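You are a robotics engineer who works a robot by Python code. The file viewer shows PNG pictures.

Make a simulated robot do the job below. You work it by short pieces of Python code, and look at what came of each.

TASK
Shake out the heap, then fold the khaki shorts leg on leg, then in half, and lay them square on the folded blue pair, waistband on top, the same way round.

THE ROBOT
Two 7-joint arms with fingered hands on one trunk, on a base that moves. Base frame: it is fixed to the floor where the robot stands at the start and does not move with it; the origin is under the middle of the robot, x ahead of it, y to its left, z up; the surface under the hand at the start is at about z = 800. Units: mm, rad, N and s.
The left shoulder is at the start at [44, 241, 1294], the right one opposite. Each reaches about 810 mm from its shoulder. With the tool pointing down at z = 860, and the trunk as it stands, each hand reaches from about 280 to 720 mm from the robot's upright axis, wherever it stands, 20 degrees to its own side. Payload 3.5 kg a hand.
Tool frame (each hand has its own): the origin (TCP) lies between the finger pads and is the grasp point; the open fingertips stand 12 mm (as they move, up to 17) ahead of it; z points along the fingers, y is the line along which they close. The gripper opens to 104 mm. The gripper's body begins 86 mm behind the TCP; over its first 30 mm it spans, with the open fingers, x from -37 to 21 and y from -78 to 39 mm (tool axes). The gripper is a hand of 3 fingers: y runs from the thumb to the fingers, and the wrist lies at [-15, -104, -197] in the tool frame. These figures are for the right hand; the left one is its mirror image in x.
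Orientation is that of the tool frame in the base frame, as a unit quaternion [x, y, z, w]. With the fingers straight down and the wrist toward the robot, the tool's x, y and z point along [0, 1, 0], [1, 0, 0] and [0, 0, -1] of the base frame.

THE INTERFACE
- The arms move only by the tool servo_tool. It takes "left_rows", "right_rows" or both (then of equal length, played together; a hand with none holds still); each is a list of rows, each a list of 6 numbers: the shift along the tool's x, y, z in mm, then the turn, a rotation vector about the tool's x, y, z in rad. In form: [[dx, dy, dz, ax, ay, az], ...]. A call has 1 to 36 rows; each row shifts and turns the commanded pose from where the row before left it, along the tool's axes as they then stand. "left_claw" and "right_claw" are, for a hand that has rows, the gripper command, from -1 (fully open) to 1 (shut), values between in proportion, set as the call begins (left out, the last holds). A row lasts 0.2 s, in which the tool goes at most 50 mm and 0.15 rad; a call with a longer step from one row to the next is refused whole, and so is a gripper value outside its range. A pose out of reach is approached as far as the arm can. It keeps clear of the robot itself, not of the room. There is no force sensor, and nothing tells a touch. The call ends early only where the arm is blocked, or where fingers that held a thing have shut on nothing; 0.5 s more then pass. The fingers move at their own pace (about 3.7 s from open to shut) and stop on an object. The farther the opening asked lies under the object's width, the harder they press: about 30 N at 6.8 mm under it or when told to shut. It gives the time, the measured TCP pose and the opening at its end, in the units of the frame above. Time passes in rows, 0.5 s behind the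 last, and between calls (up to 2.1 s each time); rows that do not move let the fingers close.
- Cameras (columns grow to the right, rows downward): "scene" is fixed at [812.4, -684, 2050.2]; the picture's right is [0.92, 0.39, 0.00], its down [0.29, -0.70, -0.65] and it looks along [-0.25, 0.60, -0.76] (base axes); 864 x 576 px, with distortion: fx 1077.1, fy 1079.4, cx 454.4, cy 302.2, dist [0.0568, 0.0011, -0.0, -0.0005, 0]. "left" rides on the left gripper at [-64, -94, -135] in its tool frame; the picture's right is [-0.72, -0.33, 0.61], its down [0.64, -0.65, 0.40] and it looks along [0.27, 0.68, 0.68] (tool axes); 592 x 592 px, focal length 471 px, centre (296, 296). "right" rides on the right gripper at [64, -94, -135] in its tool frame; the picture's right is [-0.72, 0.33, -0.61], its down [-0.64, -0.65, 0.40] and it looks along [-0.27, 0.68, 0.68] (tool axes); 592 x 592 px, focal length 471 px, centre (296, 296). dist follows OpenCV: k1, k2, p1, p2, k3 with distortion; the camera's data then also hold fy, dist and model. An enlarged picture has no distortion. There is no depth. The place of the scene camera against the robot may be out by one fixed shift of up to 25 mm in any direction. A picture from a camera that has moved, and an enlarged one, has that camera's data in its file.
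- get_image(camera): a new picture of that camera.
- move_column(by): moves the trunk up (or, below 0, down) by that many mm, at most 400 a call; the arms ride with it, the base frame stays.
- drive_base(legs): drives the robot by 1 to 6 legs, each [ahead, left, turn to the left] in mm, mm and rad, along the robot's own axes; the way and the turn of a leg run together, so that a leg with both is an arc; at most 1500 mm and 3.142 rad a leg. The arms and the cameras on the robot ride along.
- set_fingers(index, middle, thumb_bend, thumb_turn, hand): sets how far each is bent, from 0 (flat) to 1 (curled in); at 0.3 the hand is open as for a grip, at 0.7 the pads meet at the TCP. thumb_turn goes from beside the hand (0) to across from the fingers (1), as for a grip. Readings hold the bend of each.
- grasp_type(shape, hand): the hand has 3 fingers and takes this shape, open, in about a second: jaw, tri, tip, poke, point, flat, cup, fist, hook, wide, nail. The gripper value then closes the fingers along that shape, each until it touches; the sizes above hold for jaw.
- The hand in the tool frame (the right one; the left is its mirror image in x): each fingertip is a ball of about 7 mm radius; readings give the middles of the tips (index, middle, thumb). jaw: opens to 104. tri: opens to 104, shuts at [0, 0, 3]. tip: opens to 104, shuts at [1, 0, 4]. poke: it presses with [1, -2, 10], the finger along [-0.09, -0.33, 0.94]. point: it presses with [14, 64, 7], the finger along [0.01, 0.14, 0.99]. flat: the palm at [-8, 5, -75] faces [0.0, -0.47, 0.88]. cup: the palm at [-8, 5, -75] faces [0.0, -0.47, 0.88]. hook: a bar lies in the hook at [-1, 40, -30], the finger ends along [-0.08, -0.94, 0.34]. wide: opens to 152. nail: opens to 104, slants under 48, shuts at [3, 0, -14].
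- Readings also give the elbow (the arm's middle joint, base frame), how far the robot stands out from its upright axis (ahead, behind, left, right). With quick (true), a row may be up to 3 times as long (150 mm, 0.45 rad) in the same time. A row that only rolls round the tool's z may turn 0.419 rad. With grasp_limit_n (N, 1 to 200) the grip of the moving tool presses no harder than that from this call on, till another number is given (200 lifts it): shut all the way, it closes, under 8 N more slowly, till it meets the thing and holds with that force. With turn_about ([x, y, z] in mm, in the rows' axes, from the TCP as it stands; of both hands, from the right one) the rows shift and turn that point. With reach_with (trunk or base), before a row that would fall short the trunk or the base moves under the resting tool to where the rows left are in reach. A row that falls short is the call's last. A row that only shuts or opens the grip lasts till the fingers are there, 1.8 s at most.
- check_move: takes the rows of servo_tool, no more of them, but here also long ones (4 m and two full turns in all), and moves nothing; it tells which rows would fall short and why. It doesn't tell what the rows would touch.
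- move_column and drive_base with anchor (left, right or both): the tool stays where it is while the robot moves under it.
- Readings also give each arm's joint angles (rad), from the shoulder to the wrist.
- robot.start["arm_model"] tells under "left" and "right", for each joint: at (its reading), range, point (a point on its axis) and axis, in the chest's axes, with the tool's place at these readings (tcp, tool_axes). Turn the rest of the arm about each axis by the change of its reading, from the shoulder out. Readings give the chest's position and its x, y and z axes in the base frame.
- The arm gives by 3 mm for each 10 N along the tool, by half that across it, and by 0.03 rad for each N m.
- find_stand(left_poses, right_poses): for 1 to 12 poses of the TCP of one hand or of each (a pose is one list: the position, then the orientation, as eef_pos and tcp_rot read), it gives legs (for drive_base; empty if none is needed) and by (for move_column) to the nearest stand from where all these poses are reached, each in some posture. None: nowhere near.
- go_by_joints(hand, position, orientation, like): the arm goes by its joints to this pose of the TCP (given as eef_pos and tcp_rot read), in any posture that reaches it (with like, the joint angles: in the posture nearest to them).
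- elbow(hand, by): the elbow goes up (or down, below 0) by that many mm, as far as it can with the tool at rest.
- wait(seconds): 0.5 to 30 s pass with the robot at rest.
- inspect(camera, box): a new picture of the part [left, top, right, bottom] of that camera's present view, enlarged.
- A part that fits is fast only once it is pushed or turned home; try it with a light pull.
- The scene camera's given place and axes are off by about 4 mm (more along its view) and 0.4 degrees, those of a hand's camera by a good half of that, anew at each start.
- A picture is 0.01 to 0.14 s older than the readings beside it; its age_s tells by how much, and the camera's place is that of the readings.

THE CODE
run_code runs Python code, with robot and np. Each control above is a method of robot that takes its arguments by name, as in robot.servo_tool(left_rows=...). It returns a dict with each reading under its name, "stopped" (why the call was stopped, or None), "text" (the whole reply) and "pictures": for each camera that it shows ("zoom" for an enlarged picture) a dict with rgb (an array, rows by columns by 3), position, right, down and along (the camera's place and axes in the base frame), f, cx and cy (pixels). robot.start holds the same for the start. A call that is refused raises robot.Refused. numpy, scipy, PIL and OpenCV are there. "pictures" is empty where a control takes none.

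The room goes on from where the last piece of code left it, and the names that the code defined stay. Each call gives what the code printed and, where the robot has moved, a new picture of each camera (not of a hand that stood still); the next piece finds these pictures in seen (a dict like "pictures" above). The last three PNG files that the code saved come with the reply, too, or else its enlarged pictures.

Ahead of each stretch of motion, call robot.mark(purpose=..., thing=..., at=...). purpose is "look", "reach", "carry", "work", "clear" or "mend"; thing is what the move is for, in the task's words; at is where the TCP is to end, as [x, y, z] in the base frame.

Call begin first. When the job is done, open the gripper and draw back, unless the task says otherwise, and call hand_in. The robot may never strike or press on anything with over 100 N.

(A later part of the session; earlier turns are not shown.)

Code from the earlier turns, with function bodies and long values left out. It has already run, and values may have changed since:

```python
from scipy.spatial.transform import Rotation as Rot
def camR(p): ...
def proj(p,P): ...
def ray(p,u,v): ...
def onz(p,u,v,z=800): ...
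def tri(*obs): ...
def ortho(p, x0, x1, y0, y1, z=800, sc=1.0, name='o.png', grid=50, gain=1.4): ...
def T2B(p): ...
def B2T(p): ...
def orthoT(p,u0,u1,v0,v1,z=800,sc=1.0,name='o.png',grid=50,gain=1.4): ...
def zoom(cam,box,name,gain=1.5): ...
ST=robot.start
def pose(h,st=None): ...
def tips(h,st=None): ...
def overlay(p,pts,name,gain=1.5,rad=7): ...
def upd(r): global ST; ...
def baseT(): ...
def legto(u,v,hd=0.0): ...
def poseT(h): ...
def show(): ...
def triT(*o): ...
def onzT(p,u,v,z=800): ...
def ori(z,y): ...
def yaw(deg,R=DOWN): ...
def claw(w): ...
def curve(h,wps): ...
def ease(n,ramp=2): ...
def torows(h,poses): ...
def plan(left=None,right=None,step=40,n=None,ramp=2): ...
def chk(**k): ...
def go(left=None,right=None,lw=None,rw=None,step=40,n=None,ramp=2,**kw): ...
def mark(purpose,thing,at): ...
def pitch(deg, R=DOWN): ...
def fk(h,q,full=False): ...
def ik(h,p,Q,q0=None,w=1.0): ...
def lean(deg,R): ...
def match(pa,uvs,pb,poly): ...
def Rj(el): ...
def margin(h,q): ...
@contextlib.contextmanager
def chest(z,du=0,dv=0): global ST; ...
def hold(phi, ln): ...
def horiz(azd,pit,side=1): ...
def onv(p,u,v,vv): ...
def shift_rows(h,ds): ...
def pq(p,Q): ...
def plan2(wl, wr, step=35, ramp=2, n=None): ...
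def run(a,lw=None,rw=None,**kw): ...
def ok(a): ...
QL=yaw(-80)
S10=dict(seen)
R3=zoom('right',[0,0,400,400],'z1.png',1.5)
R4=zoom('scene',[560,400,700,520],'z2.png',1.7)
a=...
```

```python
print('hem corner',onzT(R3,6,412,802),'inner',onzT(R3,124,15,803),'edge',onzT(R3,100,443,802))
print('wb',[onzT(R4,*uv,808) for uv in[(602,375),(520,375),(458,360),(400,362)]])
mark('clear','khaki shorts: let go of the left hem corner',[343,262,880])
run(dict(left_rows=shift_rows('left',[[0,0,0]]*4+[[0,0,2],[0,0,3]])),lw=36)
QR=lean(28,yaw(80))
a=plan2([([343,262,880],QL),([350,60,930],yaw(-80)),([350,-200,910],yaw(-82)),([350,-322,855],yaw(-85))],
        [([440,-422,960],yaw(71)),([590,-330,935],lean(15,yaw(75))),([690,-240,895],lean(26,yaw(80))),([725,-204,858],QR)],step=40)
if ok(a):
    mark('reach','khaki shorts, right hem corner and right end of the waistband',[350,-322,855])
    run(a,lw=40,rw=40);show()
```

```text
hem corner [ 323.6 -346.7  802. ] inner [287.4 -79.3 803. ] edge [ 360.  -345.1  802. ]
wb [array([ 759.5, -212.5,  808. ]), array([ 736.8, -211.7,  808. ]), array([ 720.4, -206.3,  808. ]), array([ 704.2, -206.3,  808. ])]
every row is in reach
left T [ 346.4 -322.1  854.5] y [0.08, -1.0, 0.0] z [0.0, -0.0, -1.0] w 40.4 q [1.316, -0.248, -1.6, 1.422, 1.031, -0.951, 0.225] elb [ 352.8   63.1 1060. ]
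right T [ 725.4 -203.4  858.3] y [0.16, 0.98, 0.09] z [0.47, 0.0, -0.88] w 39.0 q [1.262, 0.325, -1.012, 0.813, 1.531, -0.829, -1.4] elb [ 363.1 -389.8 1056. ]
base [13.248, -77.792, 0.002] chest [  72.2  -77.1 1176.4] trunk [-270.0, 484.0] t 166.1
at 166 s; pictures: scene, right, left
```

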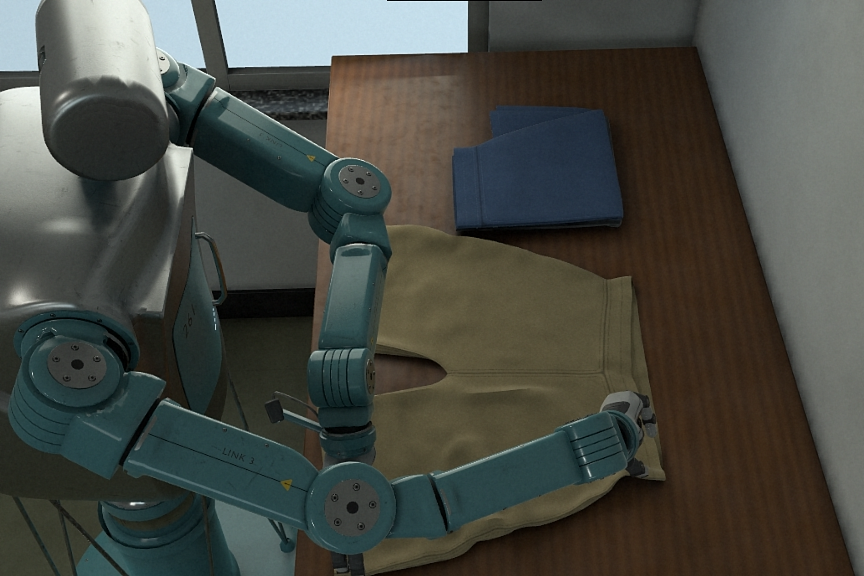

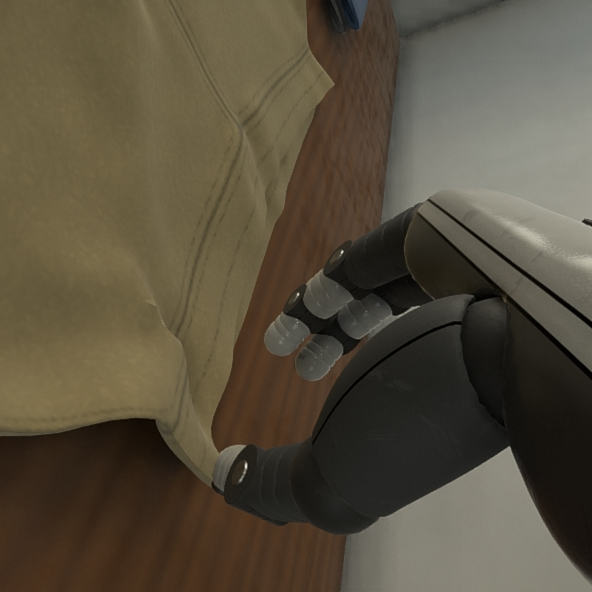

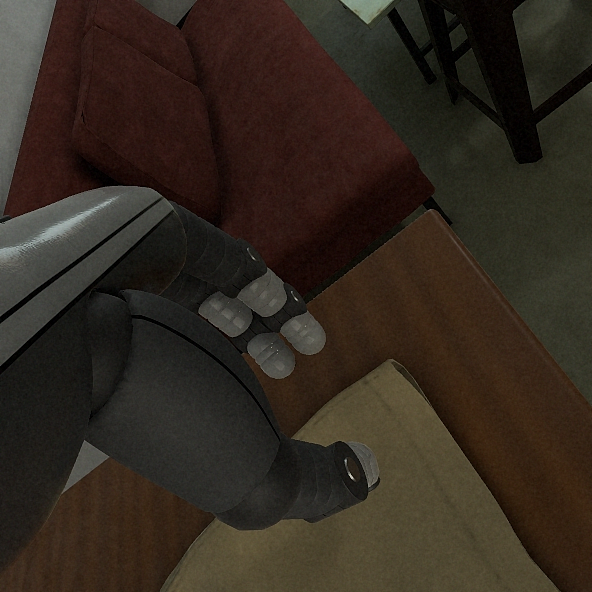

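```python
S11=dict(seen)
print('hem corner',triT((S11['left'],390,360),(R3,10,403)),[onzT(S11['left'],*uv,806) for uv in[(390,360),(335,398),(290,440),(432,402)]])
print('W',triT((S11['right'],172,432),(R4,458,360)),'knee',triT((S11['right'],156,419),(R4,408,360)))
print([onzT(S11['right'],*uv,806) for uv in[(210,485),(213,435),(234,350),(334,86),(309,50),(242,127)]])
print('wbL',triT((S11['right'],334,86),(S11['scene'],632,276)))
print('T',triT((S11['right'],242,127),(S11['scene'],604,373)))
print('table corner',onzT(S11['left'],431,209,800))
```

```text
hem corner (array([ 326.5, -343.5,  806.1]), [3.1, 3.1]) [array([ 329.5, -343. ,  806. ]), array([ 362.4, -342.4,  806. ]), array([ 393.5, -336.9,  806. ]), array([ 321.4, -315.6,  806. ])]
W (array([ 715.5, -222.5,  826.6]), [4.2, 4.2]) knee (array([ 700.8, -225.1,  831.7]), [4.2, 4.2])
[array([ 770.4, -224.8,  806. ]), array([ 761.5, -205.2,  806. ]), array([ 756.6, -161. ,  806. ]), array([776.2, 162.6, 806. ]), array([726.3, 129.3, 806. ]), array([698.3, -41.2, 806. ])]
wbL (array([767.6, 145.1, 811.5]), [1.3, 1.3])
T (array([702.2, -31. , 800.7]), [0.6, 0.6])
table corner [ 275.6 -406.8  800. ]
at 166 s; pictures: none, as the robot has not moved
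```

```python
QLh=yaw(-88);QR=lean(28,yaw(84))
a=plan2([([351,-336,835],QLh),([351,-338,812.5],QLh)],[([734,-213,840],QR),([736,-214,814],QR)],step=14)
if ok(a):
    mark('reach','khaki shorts, right hem corner and right end of the waistband',[351,-338,813])
    run(a);show()
    seq=[[0,1,-1],[0,2,0],[0,2,0],[0,2,0],[0,2,0],[0,1,0],[0,0,0],[0,0,0],[0,0,0]]
    run(dict(left_rows=shift_rows('left',seq),right_rows=shift_rows('right',seq)),lw=0,rw=0);show();print(ST['left_fingertips'],ST['right_fingertips'])
```

```text
every row is in reach
left T [ 350.8 -338.2  812.9] y [0.03, -1.0, -0.0] z [-0.01, 0.0, -1.0] w 40.8 q [1.203, -0.318, -1.59, 1.222, 1.054, -0.895, 0.012] elb [ 332.4   42.8 1033. ]
right T [ 735.8 -214.7  814.7] y [0.09, 1.0, 0.05] z [0.47, -0.0, -0.88] w 39.1 q [1.346, 0.099, -0.962, 0.23, 1.738, -0.881, -1.925] elb [ 380.7 -323.1 1076. ]
base [13.248, -77.792, 0.002] chest [  72.4  -77.3 1175.5] trunk [-270.0, 484.0] t 167.7
left T [ 350.9 -328.7  813.8] y [0.03, -1.0, -0.0] z [-0.0, 0.0, -1.0] w 0.0 q [1.203, -0.279, -1.59, 1.276, 1.042, -0.902, 0.028] elb [ 336.1   53.2 1031. ]
right T [ 736.6 -203.2  816.2] y [0.09, 0.99, 0.05] z [0.47, -0.0, -0.88] w 0.0 q [1.349, 0.075, -0.96, 0.218, 1.73, -0.867, -1.916] elb [ 380.9 -315.5 1077. ]
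base [13.339, -77.834, 0.002] chest [  72.   -77.1 1175.5] trunk [-270.0, 484.0] t 170.1
[[-6.3, 3.1, 3.5], [11.0, 2.8, 5.0], [-0.6, -13.4, 4.3]] [[7.4, 7.9, 4.2], [-6.5, 6.6, 5.2], [1.4, -7.2, 3.8]]
at 170 s; pictures: scene, right, left
```

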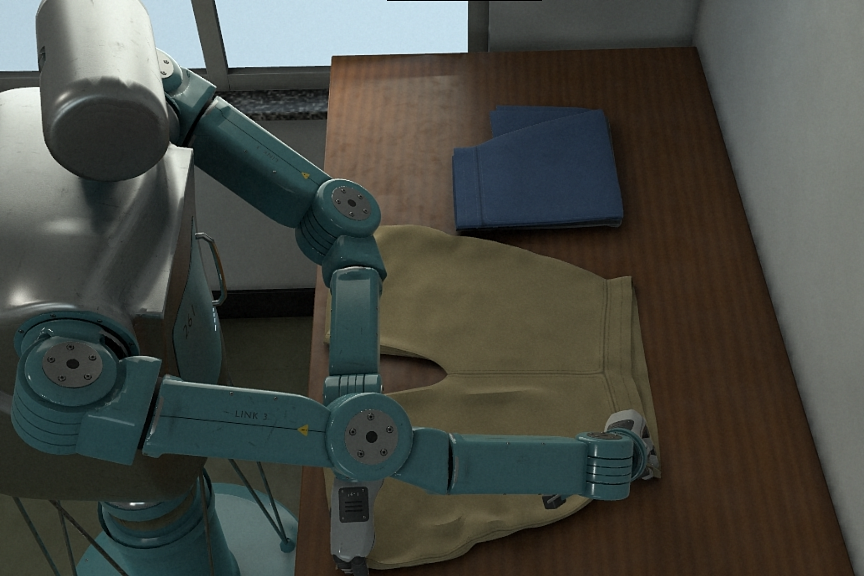

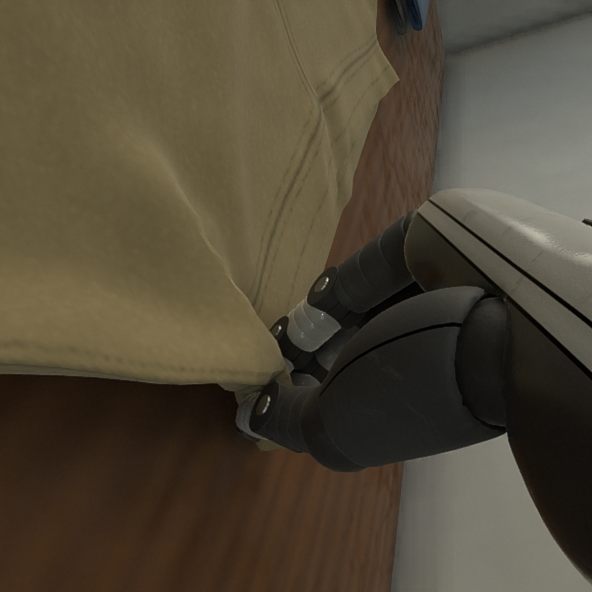

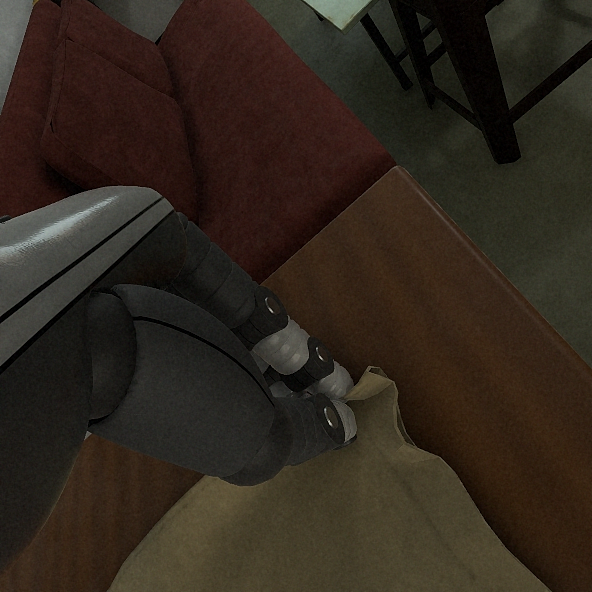

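```python
QR2=lean(36,yaw(76))
wl=[([349,-318,860],QLh),([346,-250,950],QLh),([345,-135,1025],QLh)]
wr=[([736,-198,845],QR),([738,-175,888],lean(32,yaw(80))),([739,-142,918],QR2)]
a=plan2(wl,wr,step=26)
if ok(a):
    mark('work','khaki shorts: fold leg on leg',[345,255,826])
    run(a);show()
```

```text
every row is in reach
left T [ 345.3 -134.5 1022.4] y [0.03, -1.0, 0.0] z [0.0, -0.0, -1.0] w 0.0 q [1.609, 0.34, -1.29, 2.135, 1.45, -1.206, 0.246] elb [ 383.5  239.5 1146. ]
right T [ 738.5 -143.   914. ] y [0.19, 0.97, 0.14] z [0.59, 0.0, -0.81] w 0.0 q [1.318, 0.311, -1.112, 1.005, 1.325, -0.674, -1.065] elb [ 370.1 -384.3 1067. ]
base [13.248, -77.792, 0.002] chest [  72.8  -77.4 1175.5] trunk [-270.0, 484.0] t 174.2
at 174 s; pictures: scene, right, left
```

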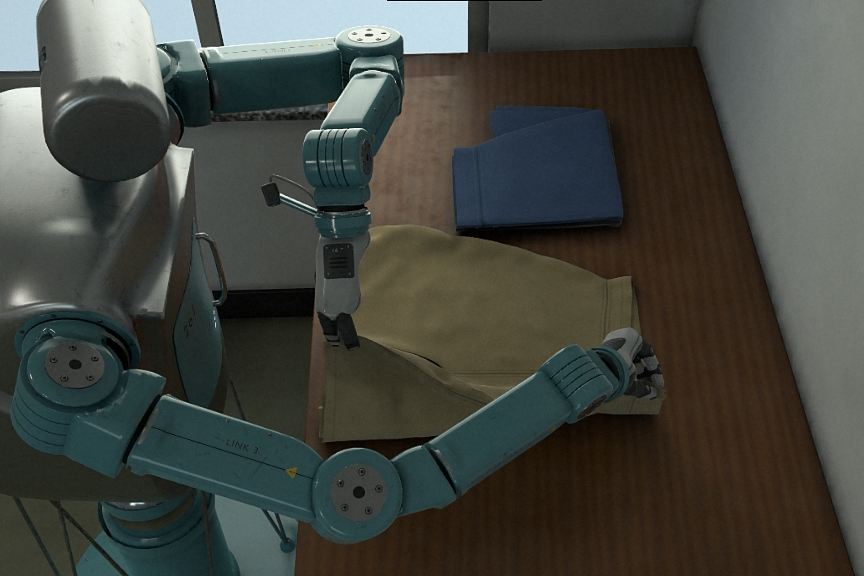

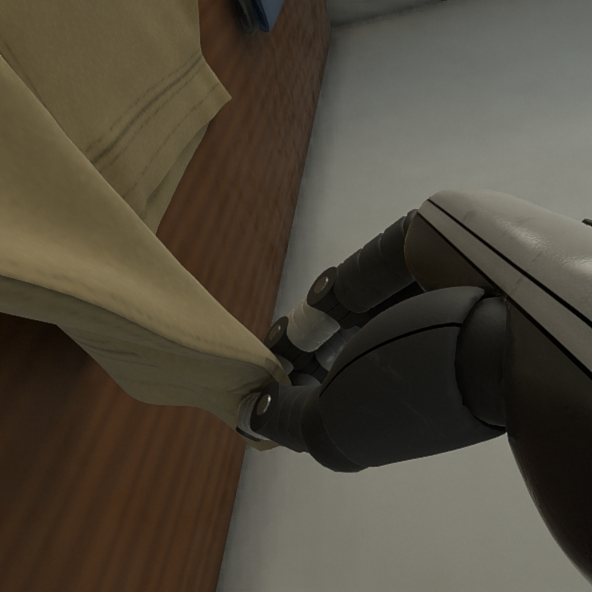

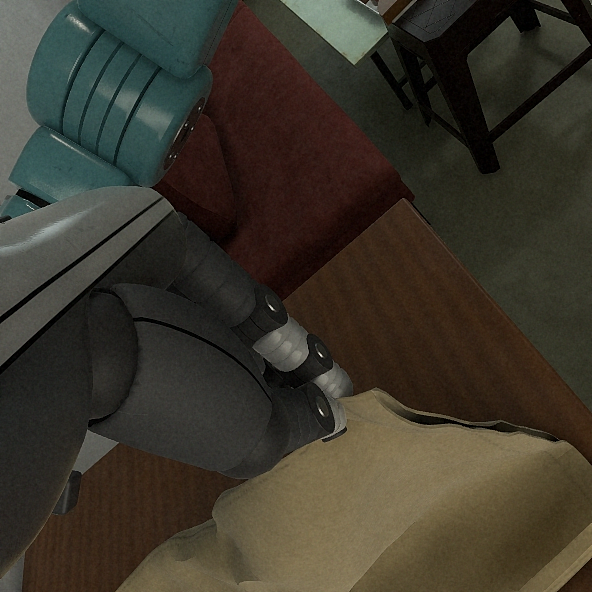

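```python
upd(robot.drive_base(legs=[legto(14,135)]));show()
QR3=lean(39,yaw(72))
wl=[([345,175,965],QLh),([344,232,880],QLh),([344,246,850],QLh)]
wr=[([742,102,892],QR3),([744,120,860],QR3),([745,126,845],QR3)]
a=plan2(wl,wr,step=26)
if ok(a):
    run(a);show()
```

```text
left T [ 345.7   74.3 1022.2] y [0.04, -1.0, 0.0] z [0.0, -0.0, -1.0] w 0.0 q [1.607, 0.339, -1.29, 2.133, 1.45, -1.206, 0.248] elb [ 381.4  447.4 1146. ]
right T [739.1  68.1 914.3] y [0.19, 0.97, 0.14] z [0.59, 0.0, -0.81] w 0.0 q [1.318, 0.311, -1.11, 1.005, 1.325, -0.674, -1.065] elb [ 372.  -174.8 1068. ]
base [19.025, 128.212, 0.01] chest [  72.8  130.2 1175.5] trunk [-270.0, 485.0] t 177.5
every row is in reach
left T [343.6 246.4 849.8] y [0.04, -1.0, -0.0] z [-0.0, 0.0, -1.0] w 0.0 q [1.166, 0.984, -1.438, 2.281, 1.319, -0.901, -0.328] elb [ 251.   608.9 1076. ]
right T [744.3 126.1 844.7] y [0.24, 0.95, 0.19] z [0.63, 0.0, -0.78] w 0.0 q [1.22, 0.099, -1.126, 0.752, 1.255, -0.426, -1.107] elb [ 366.  -111.4 1038. ]
base [18.962, 128.792, 0.01] chest [  72.6  130.4 1176.2] trunk [-270.0, 485.0] t 180.6
at 181 s; pictures: scene, right, left
```

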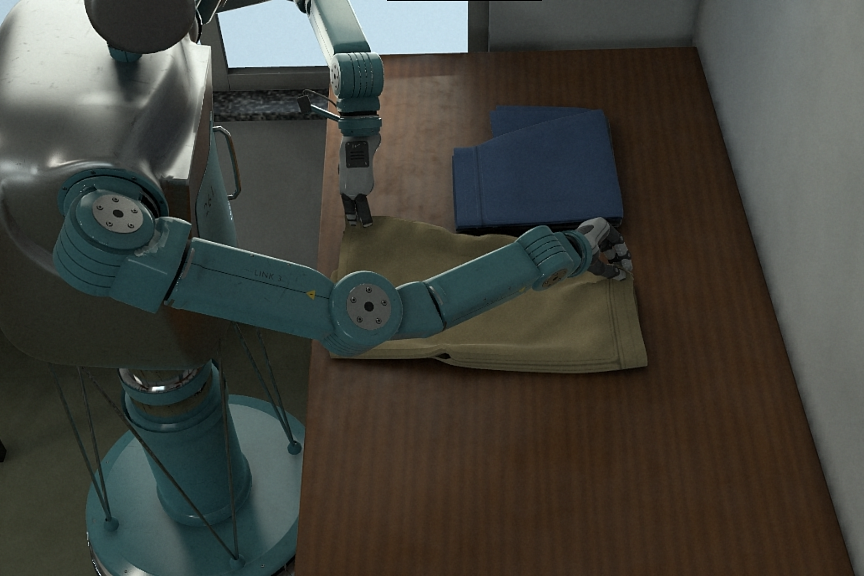

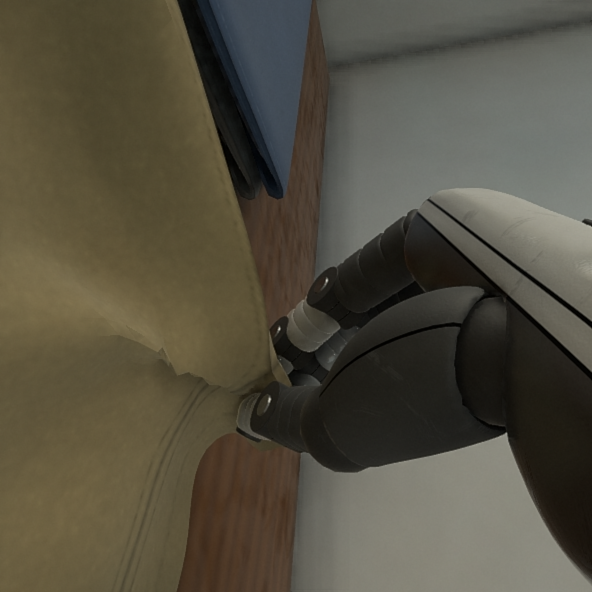

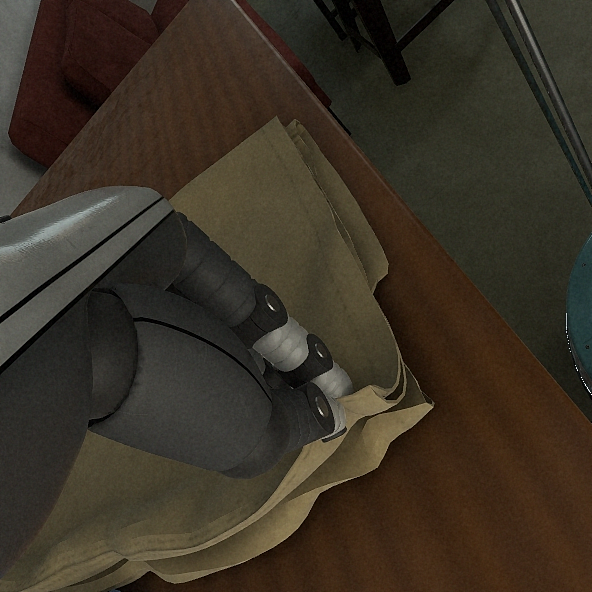

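```python
S12=dict(seen)
U1=zoom('scene',[540,200,680,390],'z1.png',1.8)
U2=zoom('left',[250,90,470,490],'z2.png',1.8)
orthoT(S12['scene'],250,900,-150,450,z=812,sc=1.3,name='z3.png',gain=1.7)
L=S12['left']
print('lower outer',onzT(L,433,405,804),'lower inner',onzT(L,298,121,805),'upper inner',onzT(L,277,117,815))
print('upper inner',triT((L,277,117),(S12['scene'],330,358)))
```

```text
lower outer [318.1 256.9 804. ] lower inner [296.5  26.8 805. ] upper inner [305.8  19.7 815. ]
upper inner (array([306.3,   5.8, 807.6]), [0.9, 0.9])
at 181 s; pictures: z1.png, z2.png, z3.png
```

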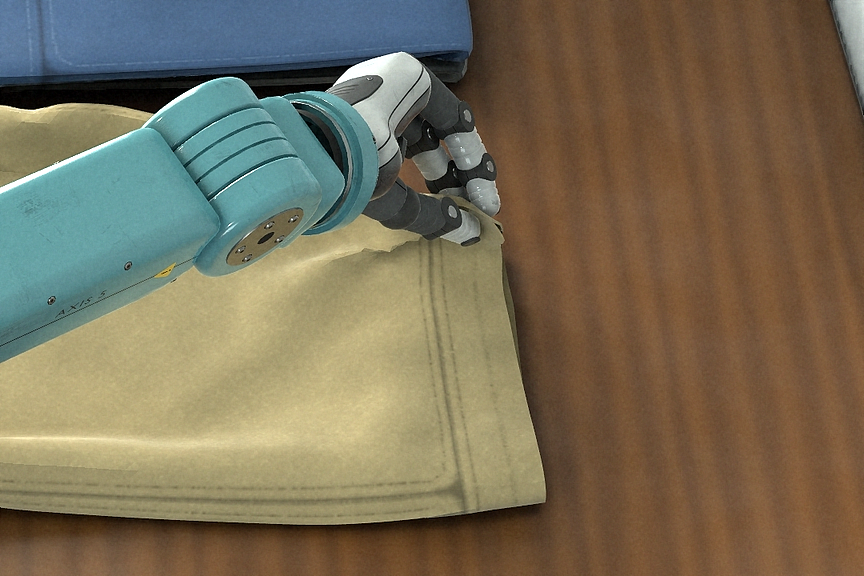

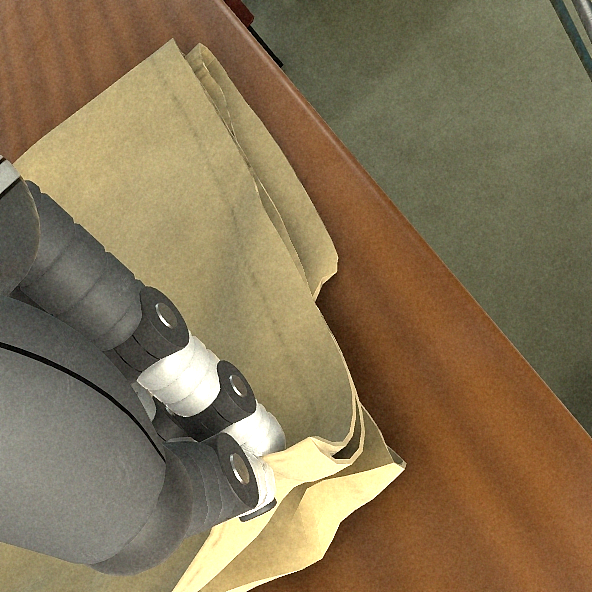

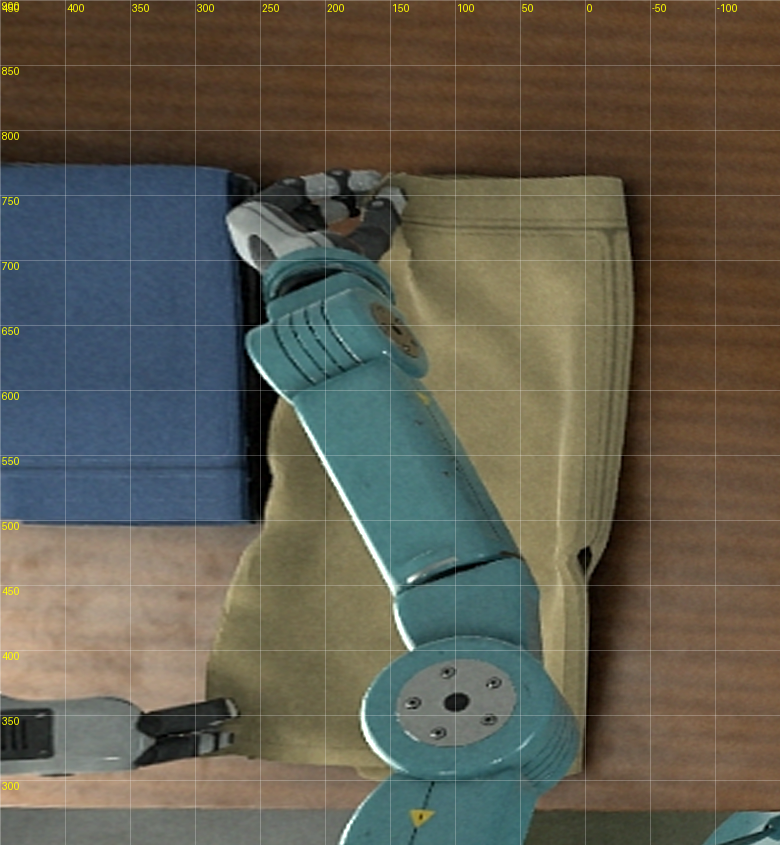

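```python
a=plan2([([343,246,826],QLh)],[([745,129,826],QR3)],step=12)
if ok(a):
    run(a)
    mark('clear','khaki shorts: let go after the first fold',[343,255,900])
    sq=[[0,1,0],[0,2,1],[0,2,1],[0,2,2],[0,2,2],[0,1,3]]
    run(dict(left_rows=shift_rows('left',sq),right_rows=shift_rows('right',sq)),lw=34,rw=34)
    pl,_=poseT('left');pr,_=poseT('right')
    a=plan2([(pl+[0,8,35],QLh),([420,270,920],yaw(-70))],[(pr+[-5,8,35],QR3),([725,90,925],lean(32,yaw(50)))],step=30)
    if ok(a): run(a);show()
```

```text
every row is in reach
every row is in reach
left T [419.9 270.1 919.7] y [0.34, -0.94, 0.0] z [-0.0, -0.01, -1.0] w 35.8 q [1.323, 1.019, -1.314, 2.203, 1.419, -0.974, -0.101] elb [ 257.5  615.8 1109. ]
right T [724.6  89.5 925.9] y [0.54, 0.77, 0.34] z [0.54, 0.0, -0.84] w 35.6 q [1.169, 0.304, -0.986, 1.265, 0.654, -0.686, -0.166] elb [ 354.5 -174.5 1031. ]
base [18.962, 128.792, 0.01] chest [  72.6  130.5 1176.1] trunk [-270.0, 485.0] t 186.1
at 186 s; pictures: scene, right, left
```

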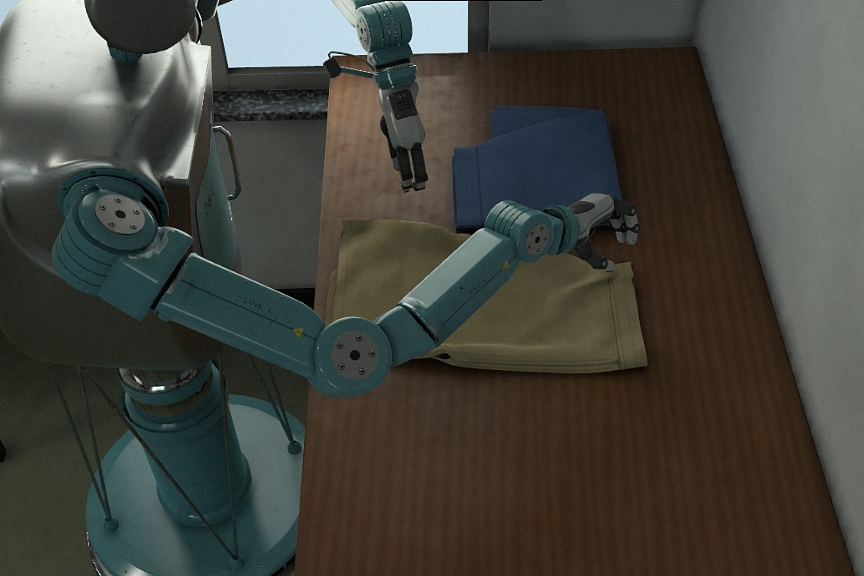

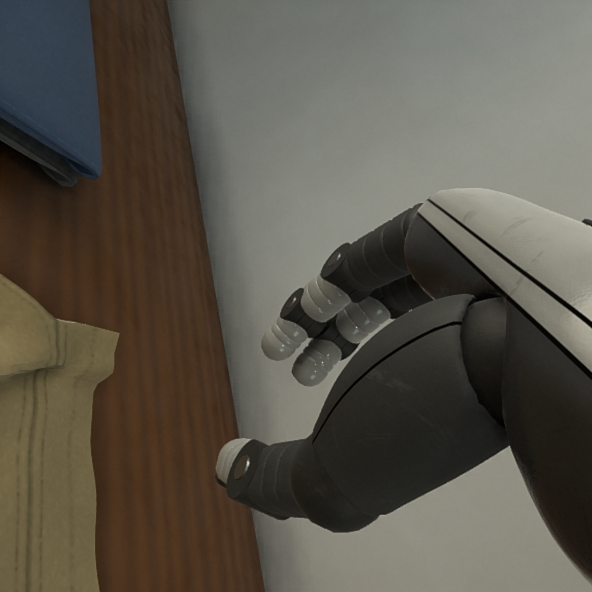

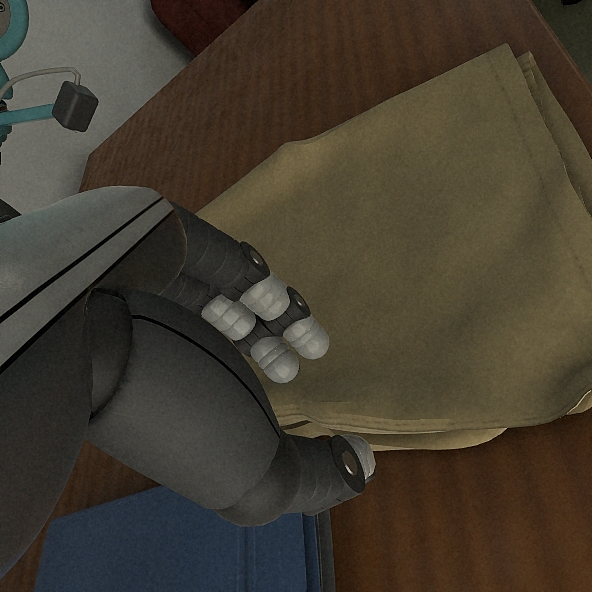

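```python
S13=dict(seen)
V1=zoom('scene',[560,180,680,380],'z1.png',1.8);overlay(V1,list(tips('right')),'z1.png',1.8)
V2=zoom('scene',[320,130,480,250],'z2.png',1.8);overlay(V2,list(tips('left')),'z2.png',1.8)
orthoT(S13['scene'],250,900,-150,450,z=812,sc=1.3,name='z3.png',gain=1.7)
print('wb outer',triT((S13['right'],119,333),(S13['scene'],632,262)))
print('inner hem',triT((S13['left'],506,43),(S13['scene'],330,358)))
def hand(h,pit,yw): return yaw(yw if h=='right' else -yw,pitch(pit))
for pe in(-15,-25):
    wl=[([600,200,930],hand('left',10,30)),([745,128,860],hand('left',22,15)),([745,128,814],hand('left',22,15)),([600,135,980],hand('left',5,15)),([420,140,960],hand('left',-10,15)),([322,140,832],hand('left',pe,15))]
    wr=[([735,20,900],hand('right',22,25)),([745,-8,860],hand('right',22,15)),([745,-8,814],hand('right',22,15)),([600,-2,980],hand('right',5,15)),([420,4,960],hand('right',-10,15)),([322,4,832],hand('right',pe,15))]
    a=plan2(wl,wr,step=45);print(len(a['left_rows']));ok(a)
```

```text
wb outer (array([763.8, 150.6, 832.7]), [3.9, 3.9])
inner hem (array([304.4,   6.2, 807.1]), [1.0, 1.0])
30
right hand would fall short: row 28 (row 28: joint 4 at its end (1 is at the shoulder); short by 31.0 mm and 0.017 rad; another posture of the arm reaches the last pose; with reach_with the robot looks for a place from which the rows are in reach)
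30
every row is in reach
at 186 s; pictures: scene, z1.png, z2.png, z3.png
```

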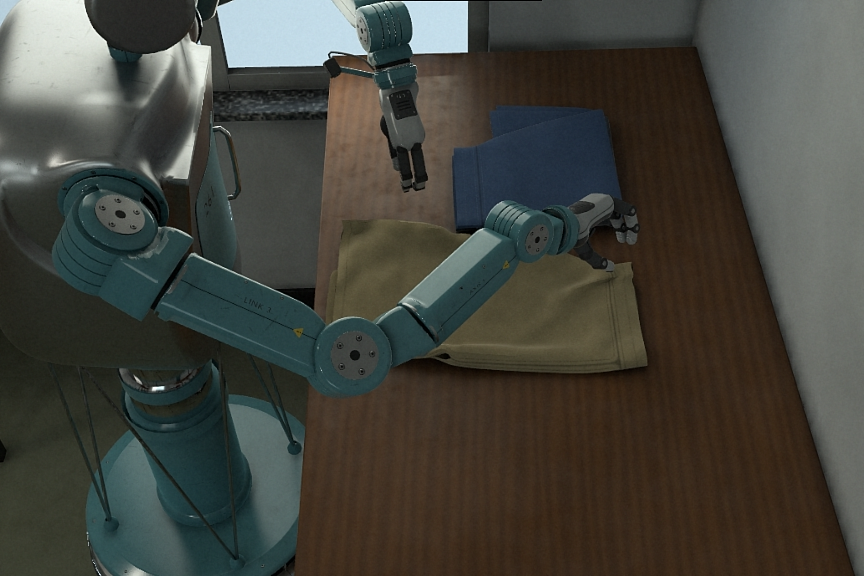

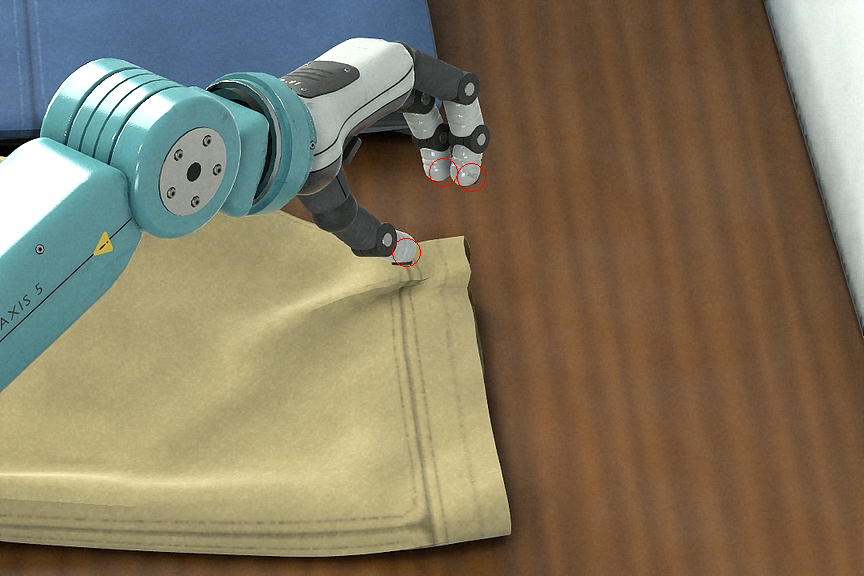

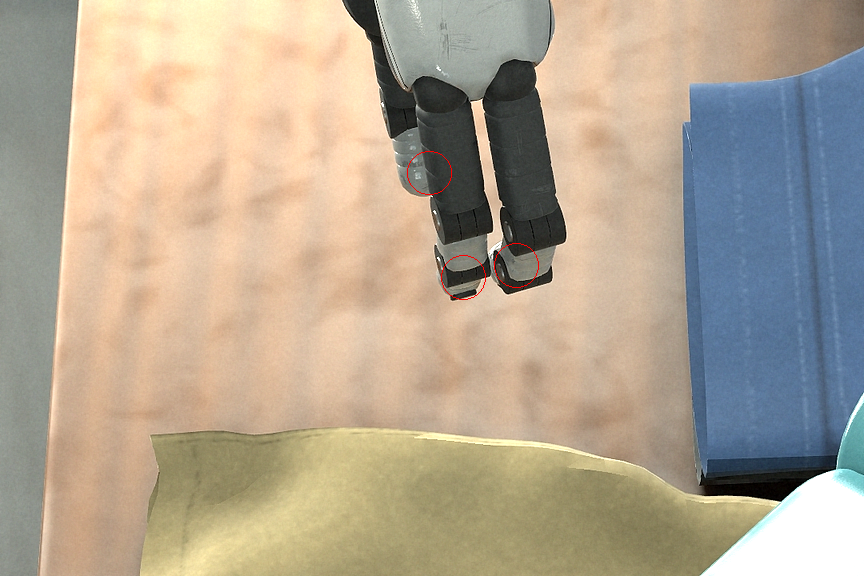

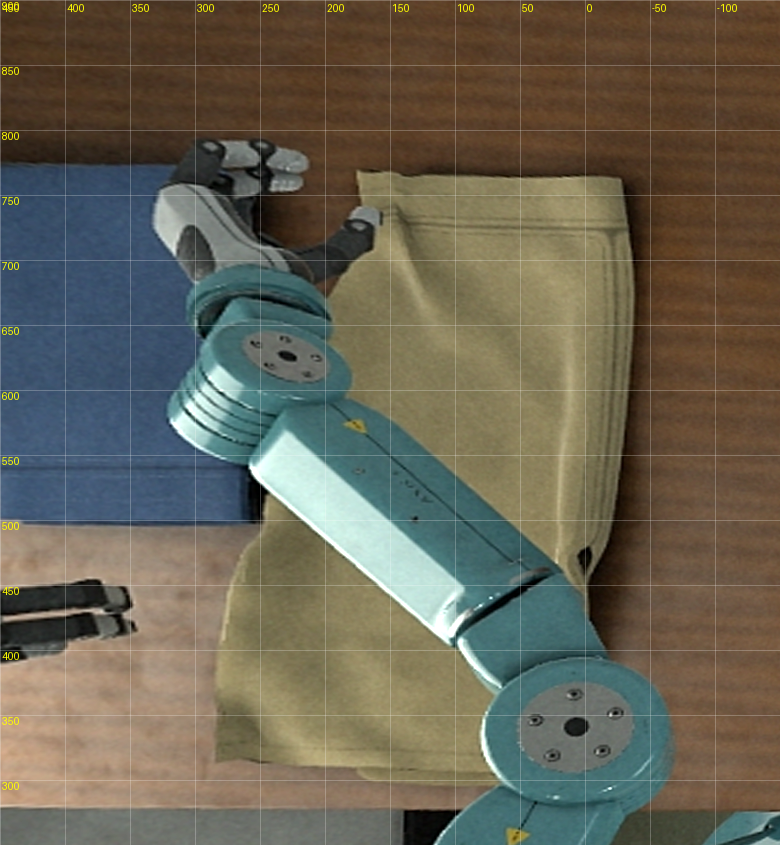

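```python
mark('reach','khaki shorts, waistband (both layers)',[758,122,865])
upd(robot.move_column(by=-120,anchor='both'));show();print(ST['chest axes'])
def roll(deg,R): return Rot.from_euler('x',deg,degrees=True)*R   # + : fingers point more to the left
QLw=roll(-6,hand('left',-6,15));QRw=hand('right',-6,15)
wl=[([590,210,930],hand('left',0,40)),([756,122,868],QLw)];wr=[([745,35,905],hand('right',12,28)),([756,-3,868],QRw)]
if ok(plan2(wl+[([760,122,813],QLw)],wr+[([760,-3,813],QRw)],step=38)):
    run(plan2(wl,wr,step=36),lw=50,rw=50);show()
```

```text
left T [419.8 270.3 920. ] y [0.34, -0.94, 0.0] z [-0.0, -0.0, -1.0] w 35.6 q [1.663, 1.054, -1.082, 2.368, 1.691, -1.215, 0.086] elb [ 301.5  623.  1032. ]
right T [724.7  89.6 926. ] y [0.54, 0.77, 0.34] z [0.53, -0.0, -0.85] w 35.6 q [1.417, 0.372, -0.89, 1.593, 0.688, -1.052, -0.044] elb [ 409.8 -195.5  946. ]
base [18.962, 128.792, 0.01] chest [ 117.6  130.9 1056.5] trunk [-150.0, 605.0] t 188.7
[[0.8682, 0.4114, -0.2774], [-0.4282, 0.9037, 0.0001], [0.2507, 0.1187, 0.9607]]
every row is in reach
left T [756.5 124.1 868.2] y [0.96, -0.26, -0.08] z [-0.1, -0.07, -0.99] w 49.8 q [1.845, -0.147, -1.351, 0.431, 1.278, -1.089, 0.344] elb [ 429.3  303.1 1053. ]
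right T [755.6  -2.9 867.2] y [0.96, 0.26, -0.1] z [-0.1, -0.02, -0.99] w 49.8 q [1.595, 0.211, -0.817, 0.932, 0.787, -1.401, 0.232] elb [ 434.3 -149.6  993. ]
base [18.962, 128.792, 0.01] chest [ 117.8  130.9 1055.4] trunk [-150.0, 605.0] t 191.9
at 192 s; pictures: scene, right, left
```

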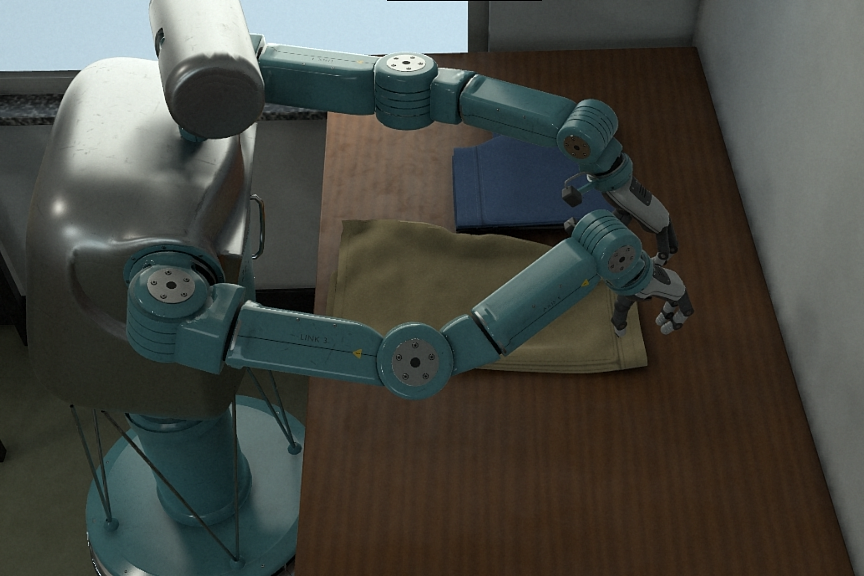

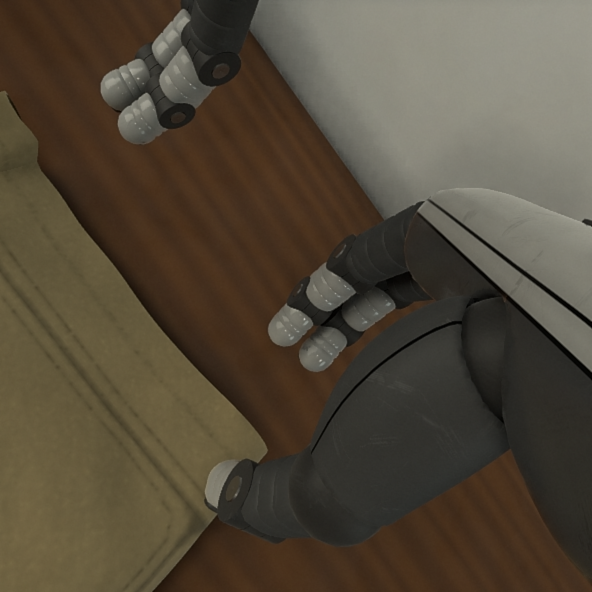

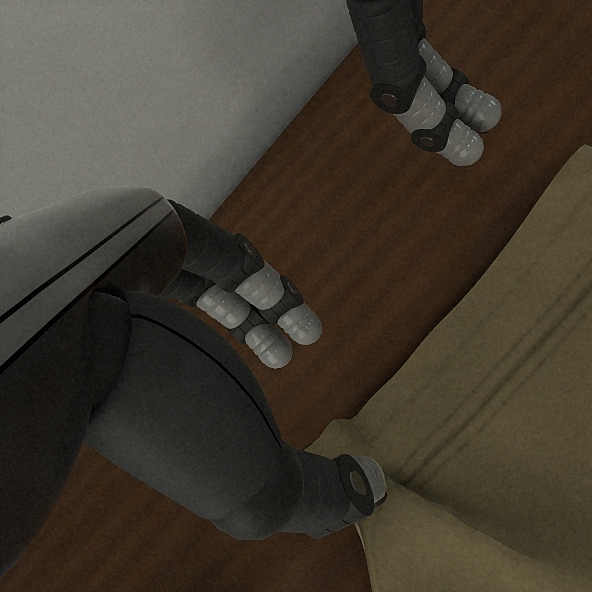

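```python
S14=dict(seen)
print('corner',triT((S14['right'],266,448),(S14['left'],585,146)))
print('outer',triT((S14['right'],7,92),(S14['left'],305,450)),triT((S14['right'],37,148),(S14['left'],340,419)))
print([onzT(S14['right'],*uv,812) for uv in[(240,410),(180,352),(100,250),(50,180)]],[onzT(S14['left'],*uv,812) for uv in[(365,405),(450,310),(540,200)]])
```

```text
corner (array([762.2, -31.7, 818.4]), [0.7, 0.7])
outer (array([760.5, 150.9, 833.6]), [0.1, 0.1]) (array([764.1, 133. , 819.7]), [0.9, 0.9])
[array([766.3, -11.9, 812. ]), array([760.6,  27.1, 812. ]), array([760.7,  84.5, 812. ]), array([762.6, 121.4, 812. ])] [array([764.1, 121.3, 812. ]), array([763.3,  61.8, 812. ]), array([765.5,  -3.9, 812. ])]
at 192 s; pictures: none, as the robot has not moved
```

```python
run(plan2([([757,121,835],QLw),([757,121,815],QLw)],[([757,-5,835],QRw),([757,-5,814.5],QRw)],step=14));show()
seq=[[-1,0,-1],[-2,0,-.5],[-2,0,-.5],[-2,0,-.3],[-2,0,-.3],[-2,0,-.3],[-2,0,-.3],[-1,0,0],[0,0,0],[0,0,0],[0,0,0]]
run(dict(left_rows=shift_rows('left',seq),right_rows=shift_rows('right',seq)),lw=0,rw=0);show();print(ST['left_fingertips'],ST['right_fingertips'])
```

```text
left T [757.3 120.4 815.3] y [0.96, -0.26, -0.07] z [-0.09, -0.08, -0.99] w 49.8 q [1.747, -0.155, -1.358, 0.419, 1.229, -0.991, 0.351] elb [ 428.1  300.4 1025. ]
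right T [756.6  -4.3 815.3] y [0.96, 0.26, -0.11] z [-0.11, -0.02, -0.99] w 50.3 q [1.511, 0.209, -0.824, 0.904, 0.761, -1.309, 0.218] elb [ 428.4 -147.9  968. ]
base [18.962, 128.792, 0.01] chest [ 117.6  131.  1055.4] trunk [-150.0, 605.0] t 194.0
left T [742.8 119.1 816.6] y [0.96, -0.26, -0.07] z [-0.09, -0.08, -0.99] w 0.0 q [1.73, -0.045, -1.389, 0.668, 1.176, -1.03, 0.506] elb [ 433.3  333.2 1018. ]
right T [742.6  -4.5 814.9] y [0.96, 0.26, -0.11] z [-0.11, -0.02, -0.99] w 0.2 q [1.47, 0.251, -0.822, 1.026, 0.754, -1.351, 0.267] elb [ 423.5 -161.1  957. ]
base [18.962, 128.792, 0.01] chest [ 116.7  131.2 1055.6] trunk [-150.0, 605.0] t 196.9
[[-6.5, -0.3, 3.1], [9.5, 3.0, 4.2], [1.2, -16.5, 2.4]] [[5.7, 2.0, 4.6], [-10.1, 1.9, 3.5], [-1.3, -16.7, 3.3]]
at 197 s; pictures: scene, right, left
```

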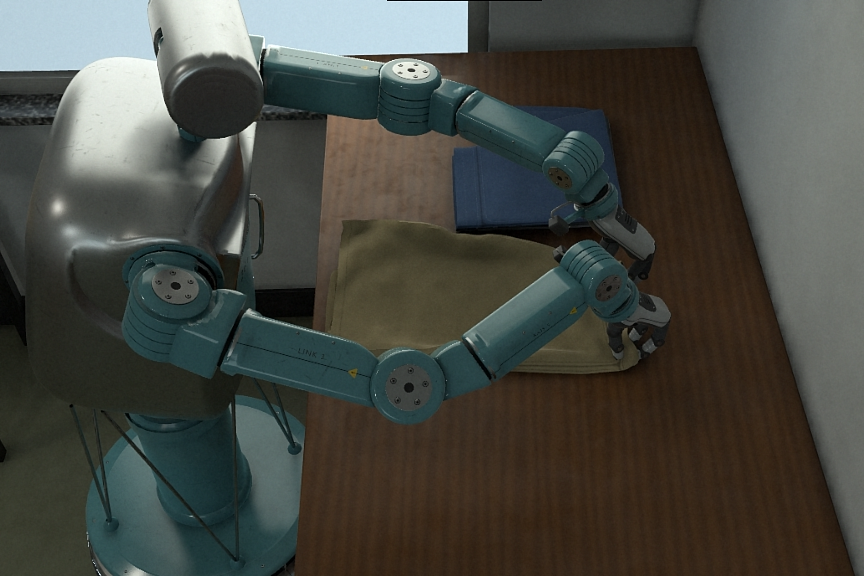

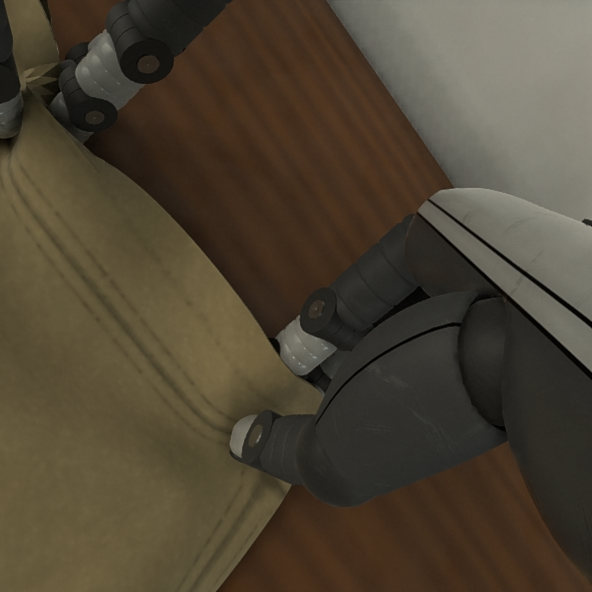

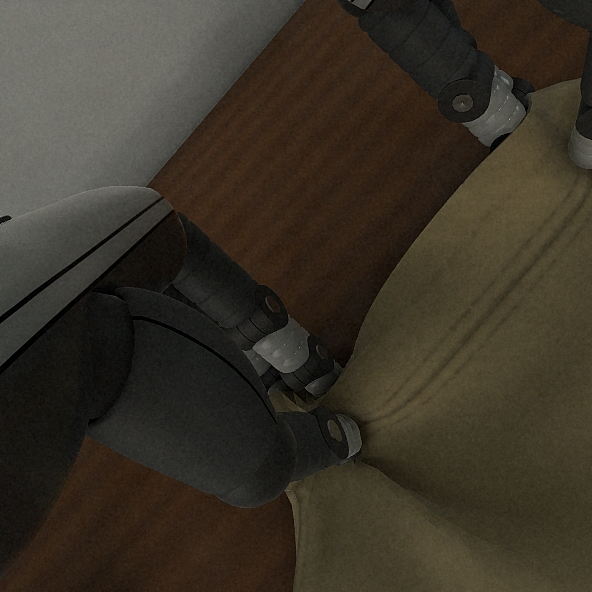

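```python
wl=[([730,119,850],QLw),([680,121,915],hand('left',0,15)),([590,124,965],hand('left',0,15))]
wr=[([730,-4,850],QRw),([680,-2,915],hand('right',0,15)),([590,1,965],hand('right',0,15))]
el=[([440,128,950],hand('left',-15,15)),([335,131,835],hand('left',-28,15))];er=[([440,5,950],hand('right',-15,15)),([335,8,835],hand('right',-28,15))]
ok(plan2(wl+el,wr+er,step=30))
a=plan2(wl,wr,step=26)
mark('work','khaki shorts: fold in half, waistband toward the hems',[335,131,835])
run(a);show()
W1=zoom('scene',[420,180,680,400],'z1.png',1.9)
```

```text
right hand would fall short: row 19 (row 19: joint 4 at its end (1 is at the shoulder); short by 24.0 mm and 0.017 rad; the last pose is in reach with the trunk moved by 50.0 mm; with reach_with the robot looks for a place from which the rows are in reach)
left T [590.6 124.7 959.8] y [0.96, -0.26, -0.0] z [-0.0, 0.0, -1.0] w 0.0 q [2.0, 0.283, -1.391, 1.693, 1.154, -1.497, 1.126] elb [ 427.9  431.5 1098. ]
right T [589.8   1.6 961. ] y [0.97, 0.26, 0.0] z [0.0, -0.01, -1.0] w 0.0 q [1.573, 0.553, -0.826, 1.944, 0.974, -1.805, 0.787] elb [ 403.8 -246.7  994. ]
base [19.053, 128.75, 0.01] chest [ 118.3  130.9 1055.1] trunk [-150.0, 605.0] t 200.1
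at 200 s; pictures: scene, right, left, z1.png
```

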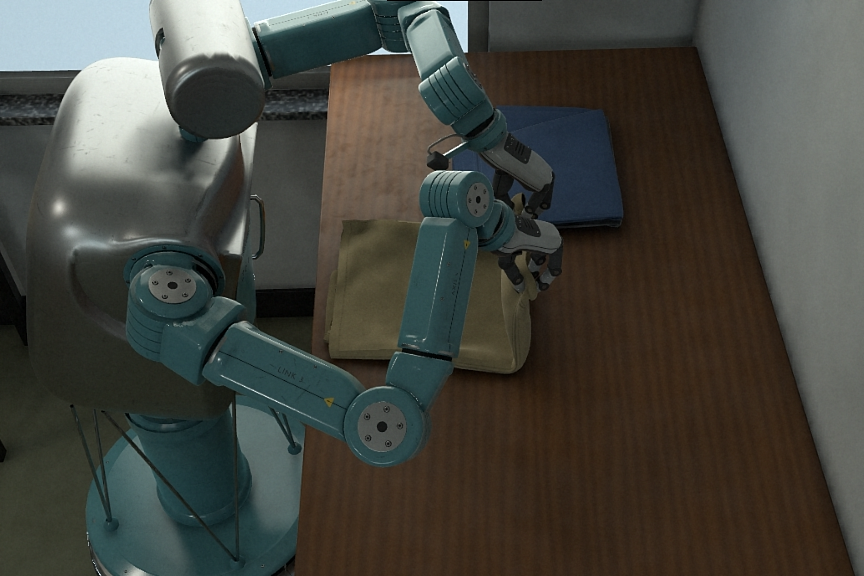

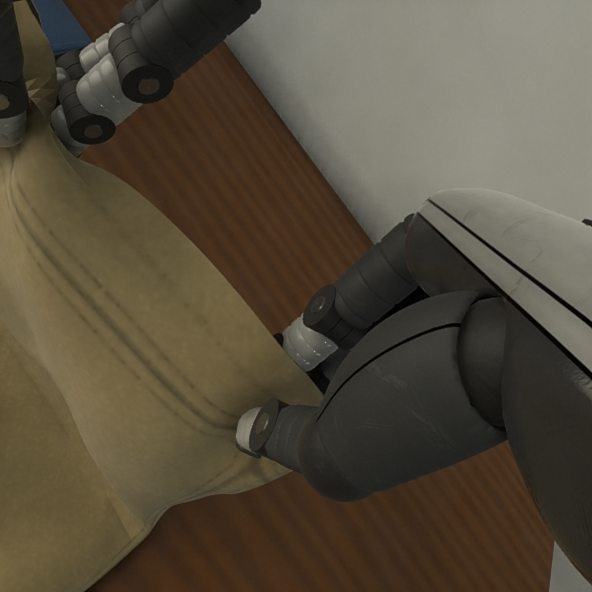

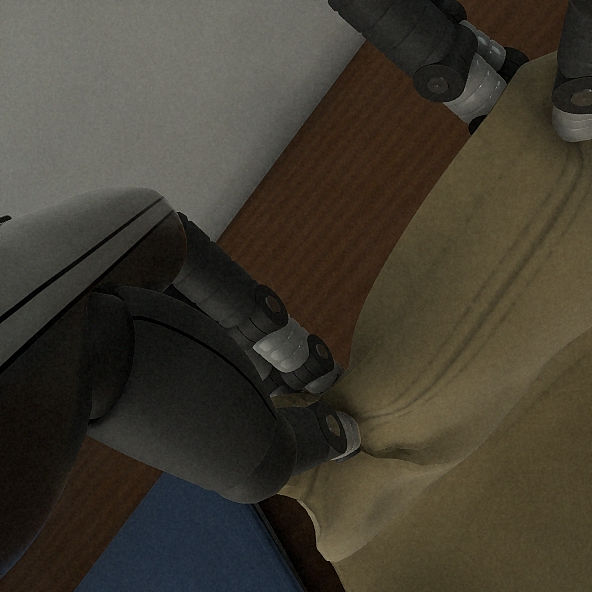

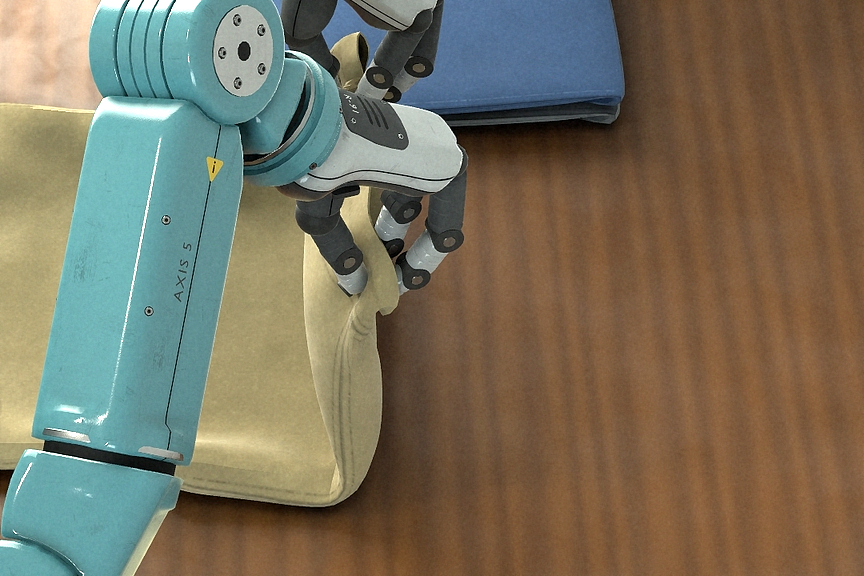

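```python
upd(robot.move_column(by=130,anchor='both'))
el=[([470,128,962],hand('left',-8,15)),([385,131,905],hand('left',-18,15)),([342,133,850],hand('left',-24,15))]
er=[([470,5,962],hand('right',-8,15)),([385,8,905],hand('right',-18,15)),([342,10,850],hand('right',-24,15))]
if ok(plan2(el+[([330,133,832],hand('left',-25,15))],er+[([330,10,832],hand('right',-25,15))],step=26)):
    run(plan2(el,er,step=26))
show()
```

```text
every row is in reach
left T [341.9 132.4 851.4] y [0.88, -0.25, -0.4] z [-0.39, 0.08, -0.92] w 0.0 q [1.447, 0.29, -1.717, 2.086, 1.0, -1.477, 1.571] elb [ 371.5  433.3 1100. ]
right T [341.4   9.4 851.5] y [0.88, 0.26, -0.4] z [-0.4, -0.08, -0.91] w 0.0 q [0.894, 0.7, -1.148, 2.34, 0.813, -1.728, 1.119] elb [ 270.7 -282.3 1010. ]
base [18.962, 128.792, 0.01] chest [  69.6  130.4 1186. ] trunk [-280.0, 475.0] t 206.4
at 206 s; pictures: scene, right, left
```

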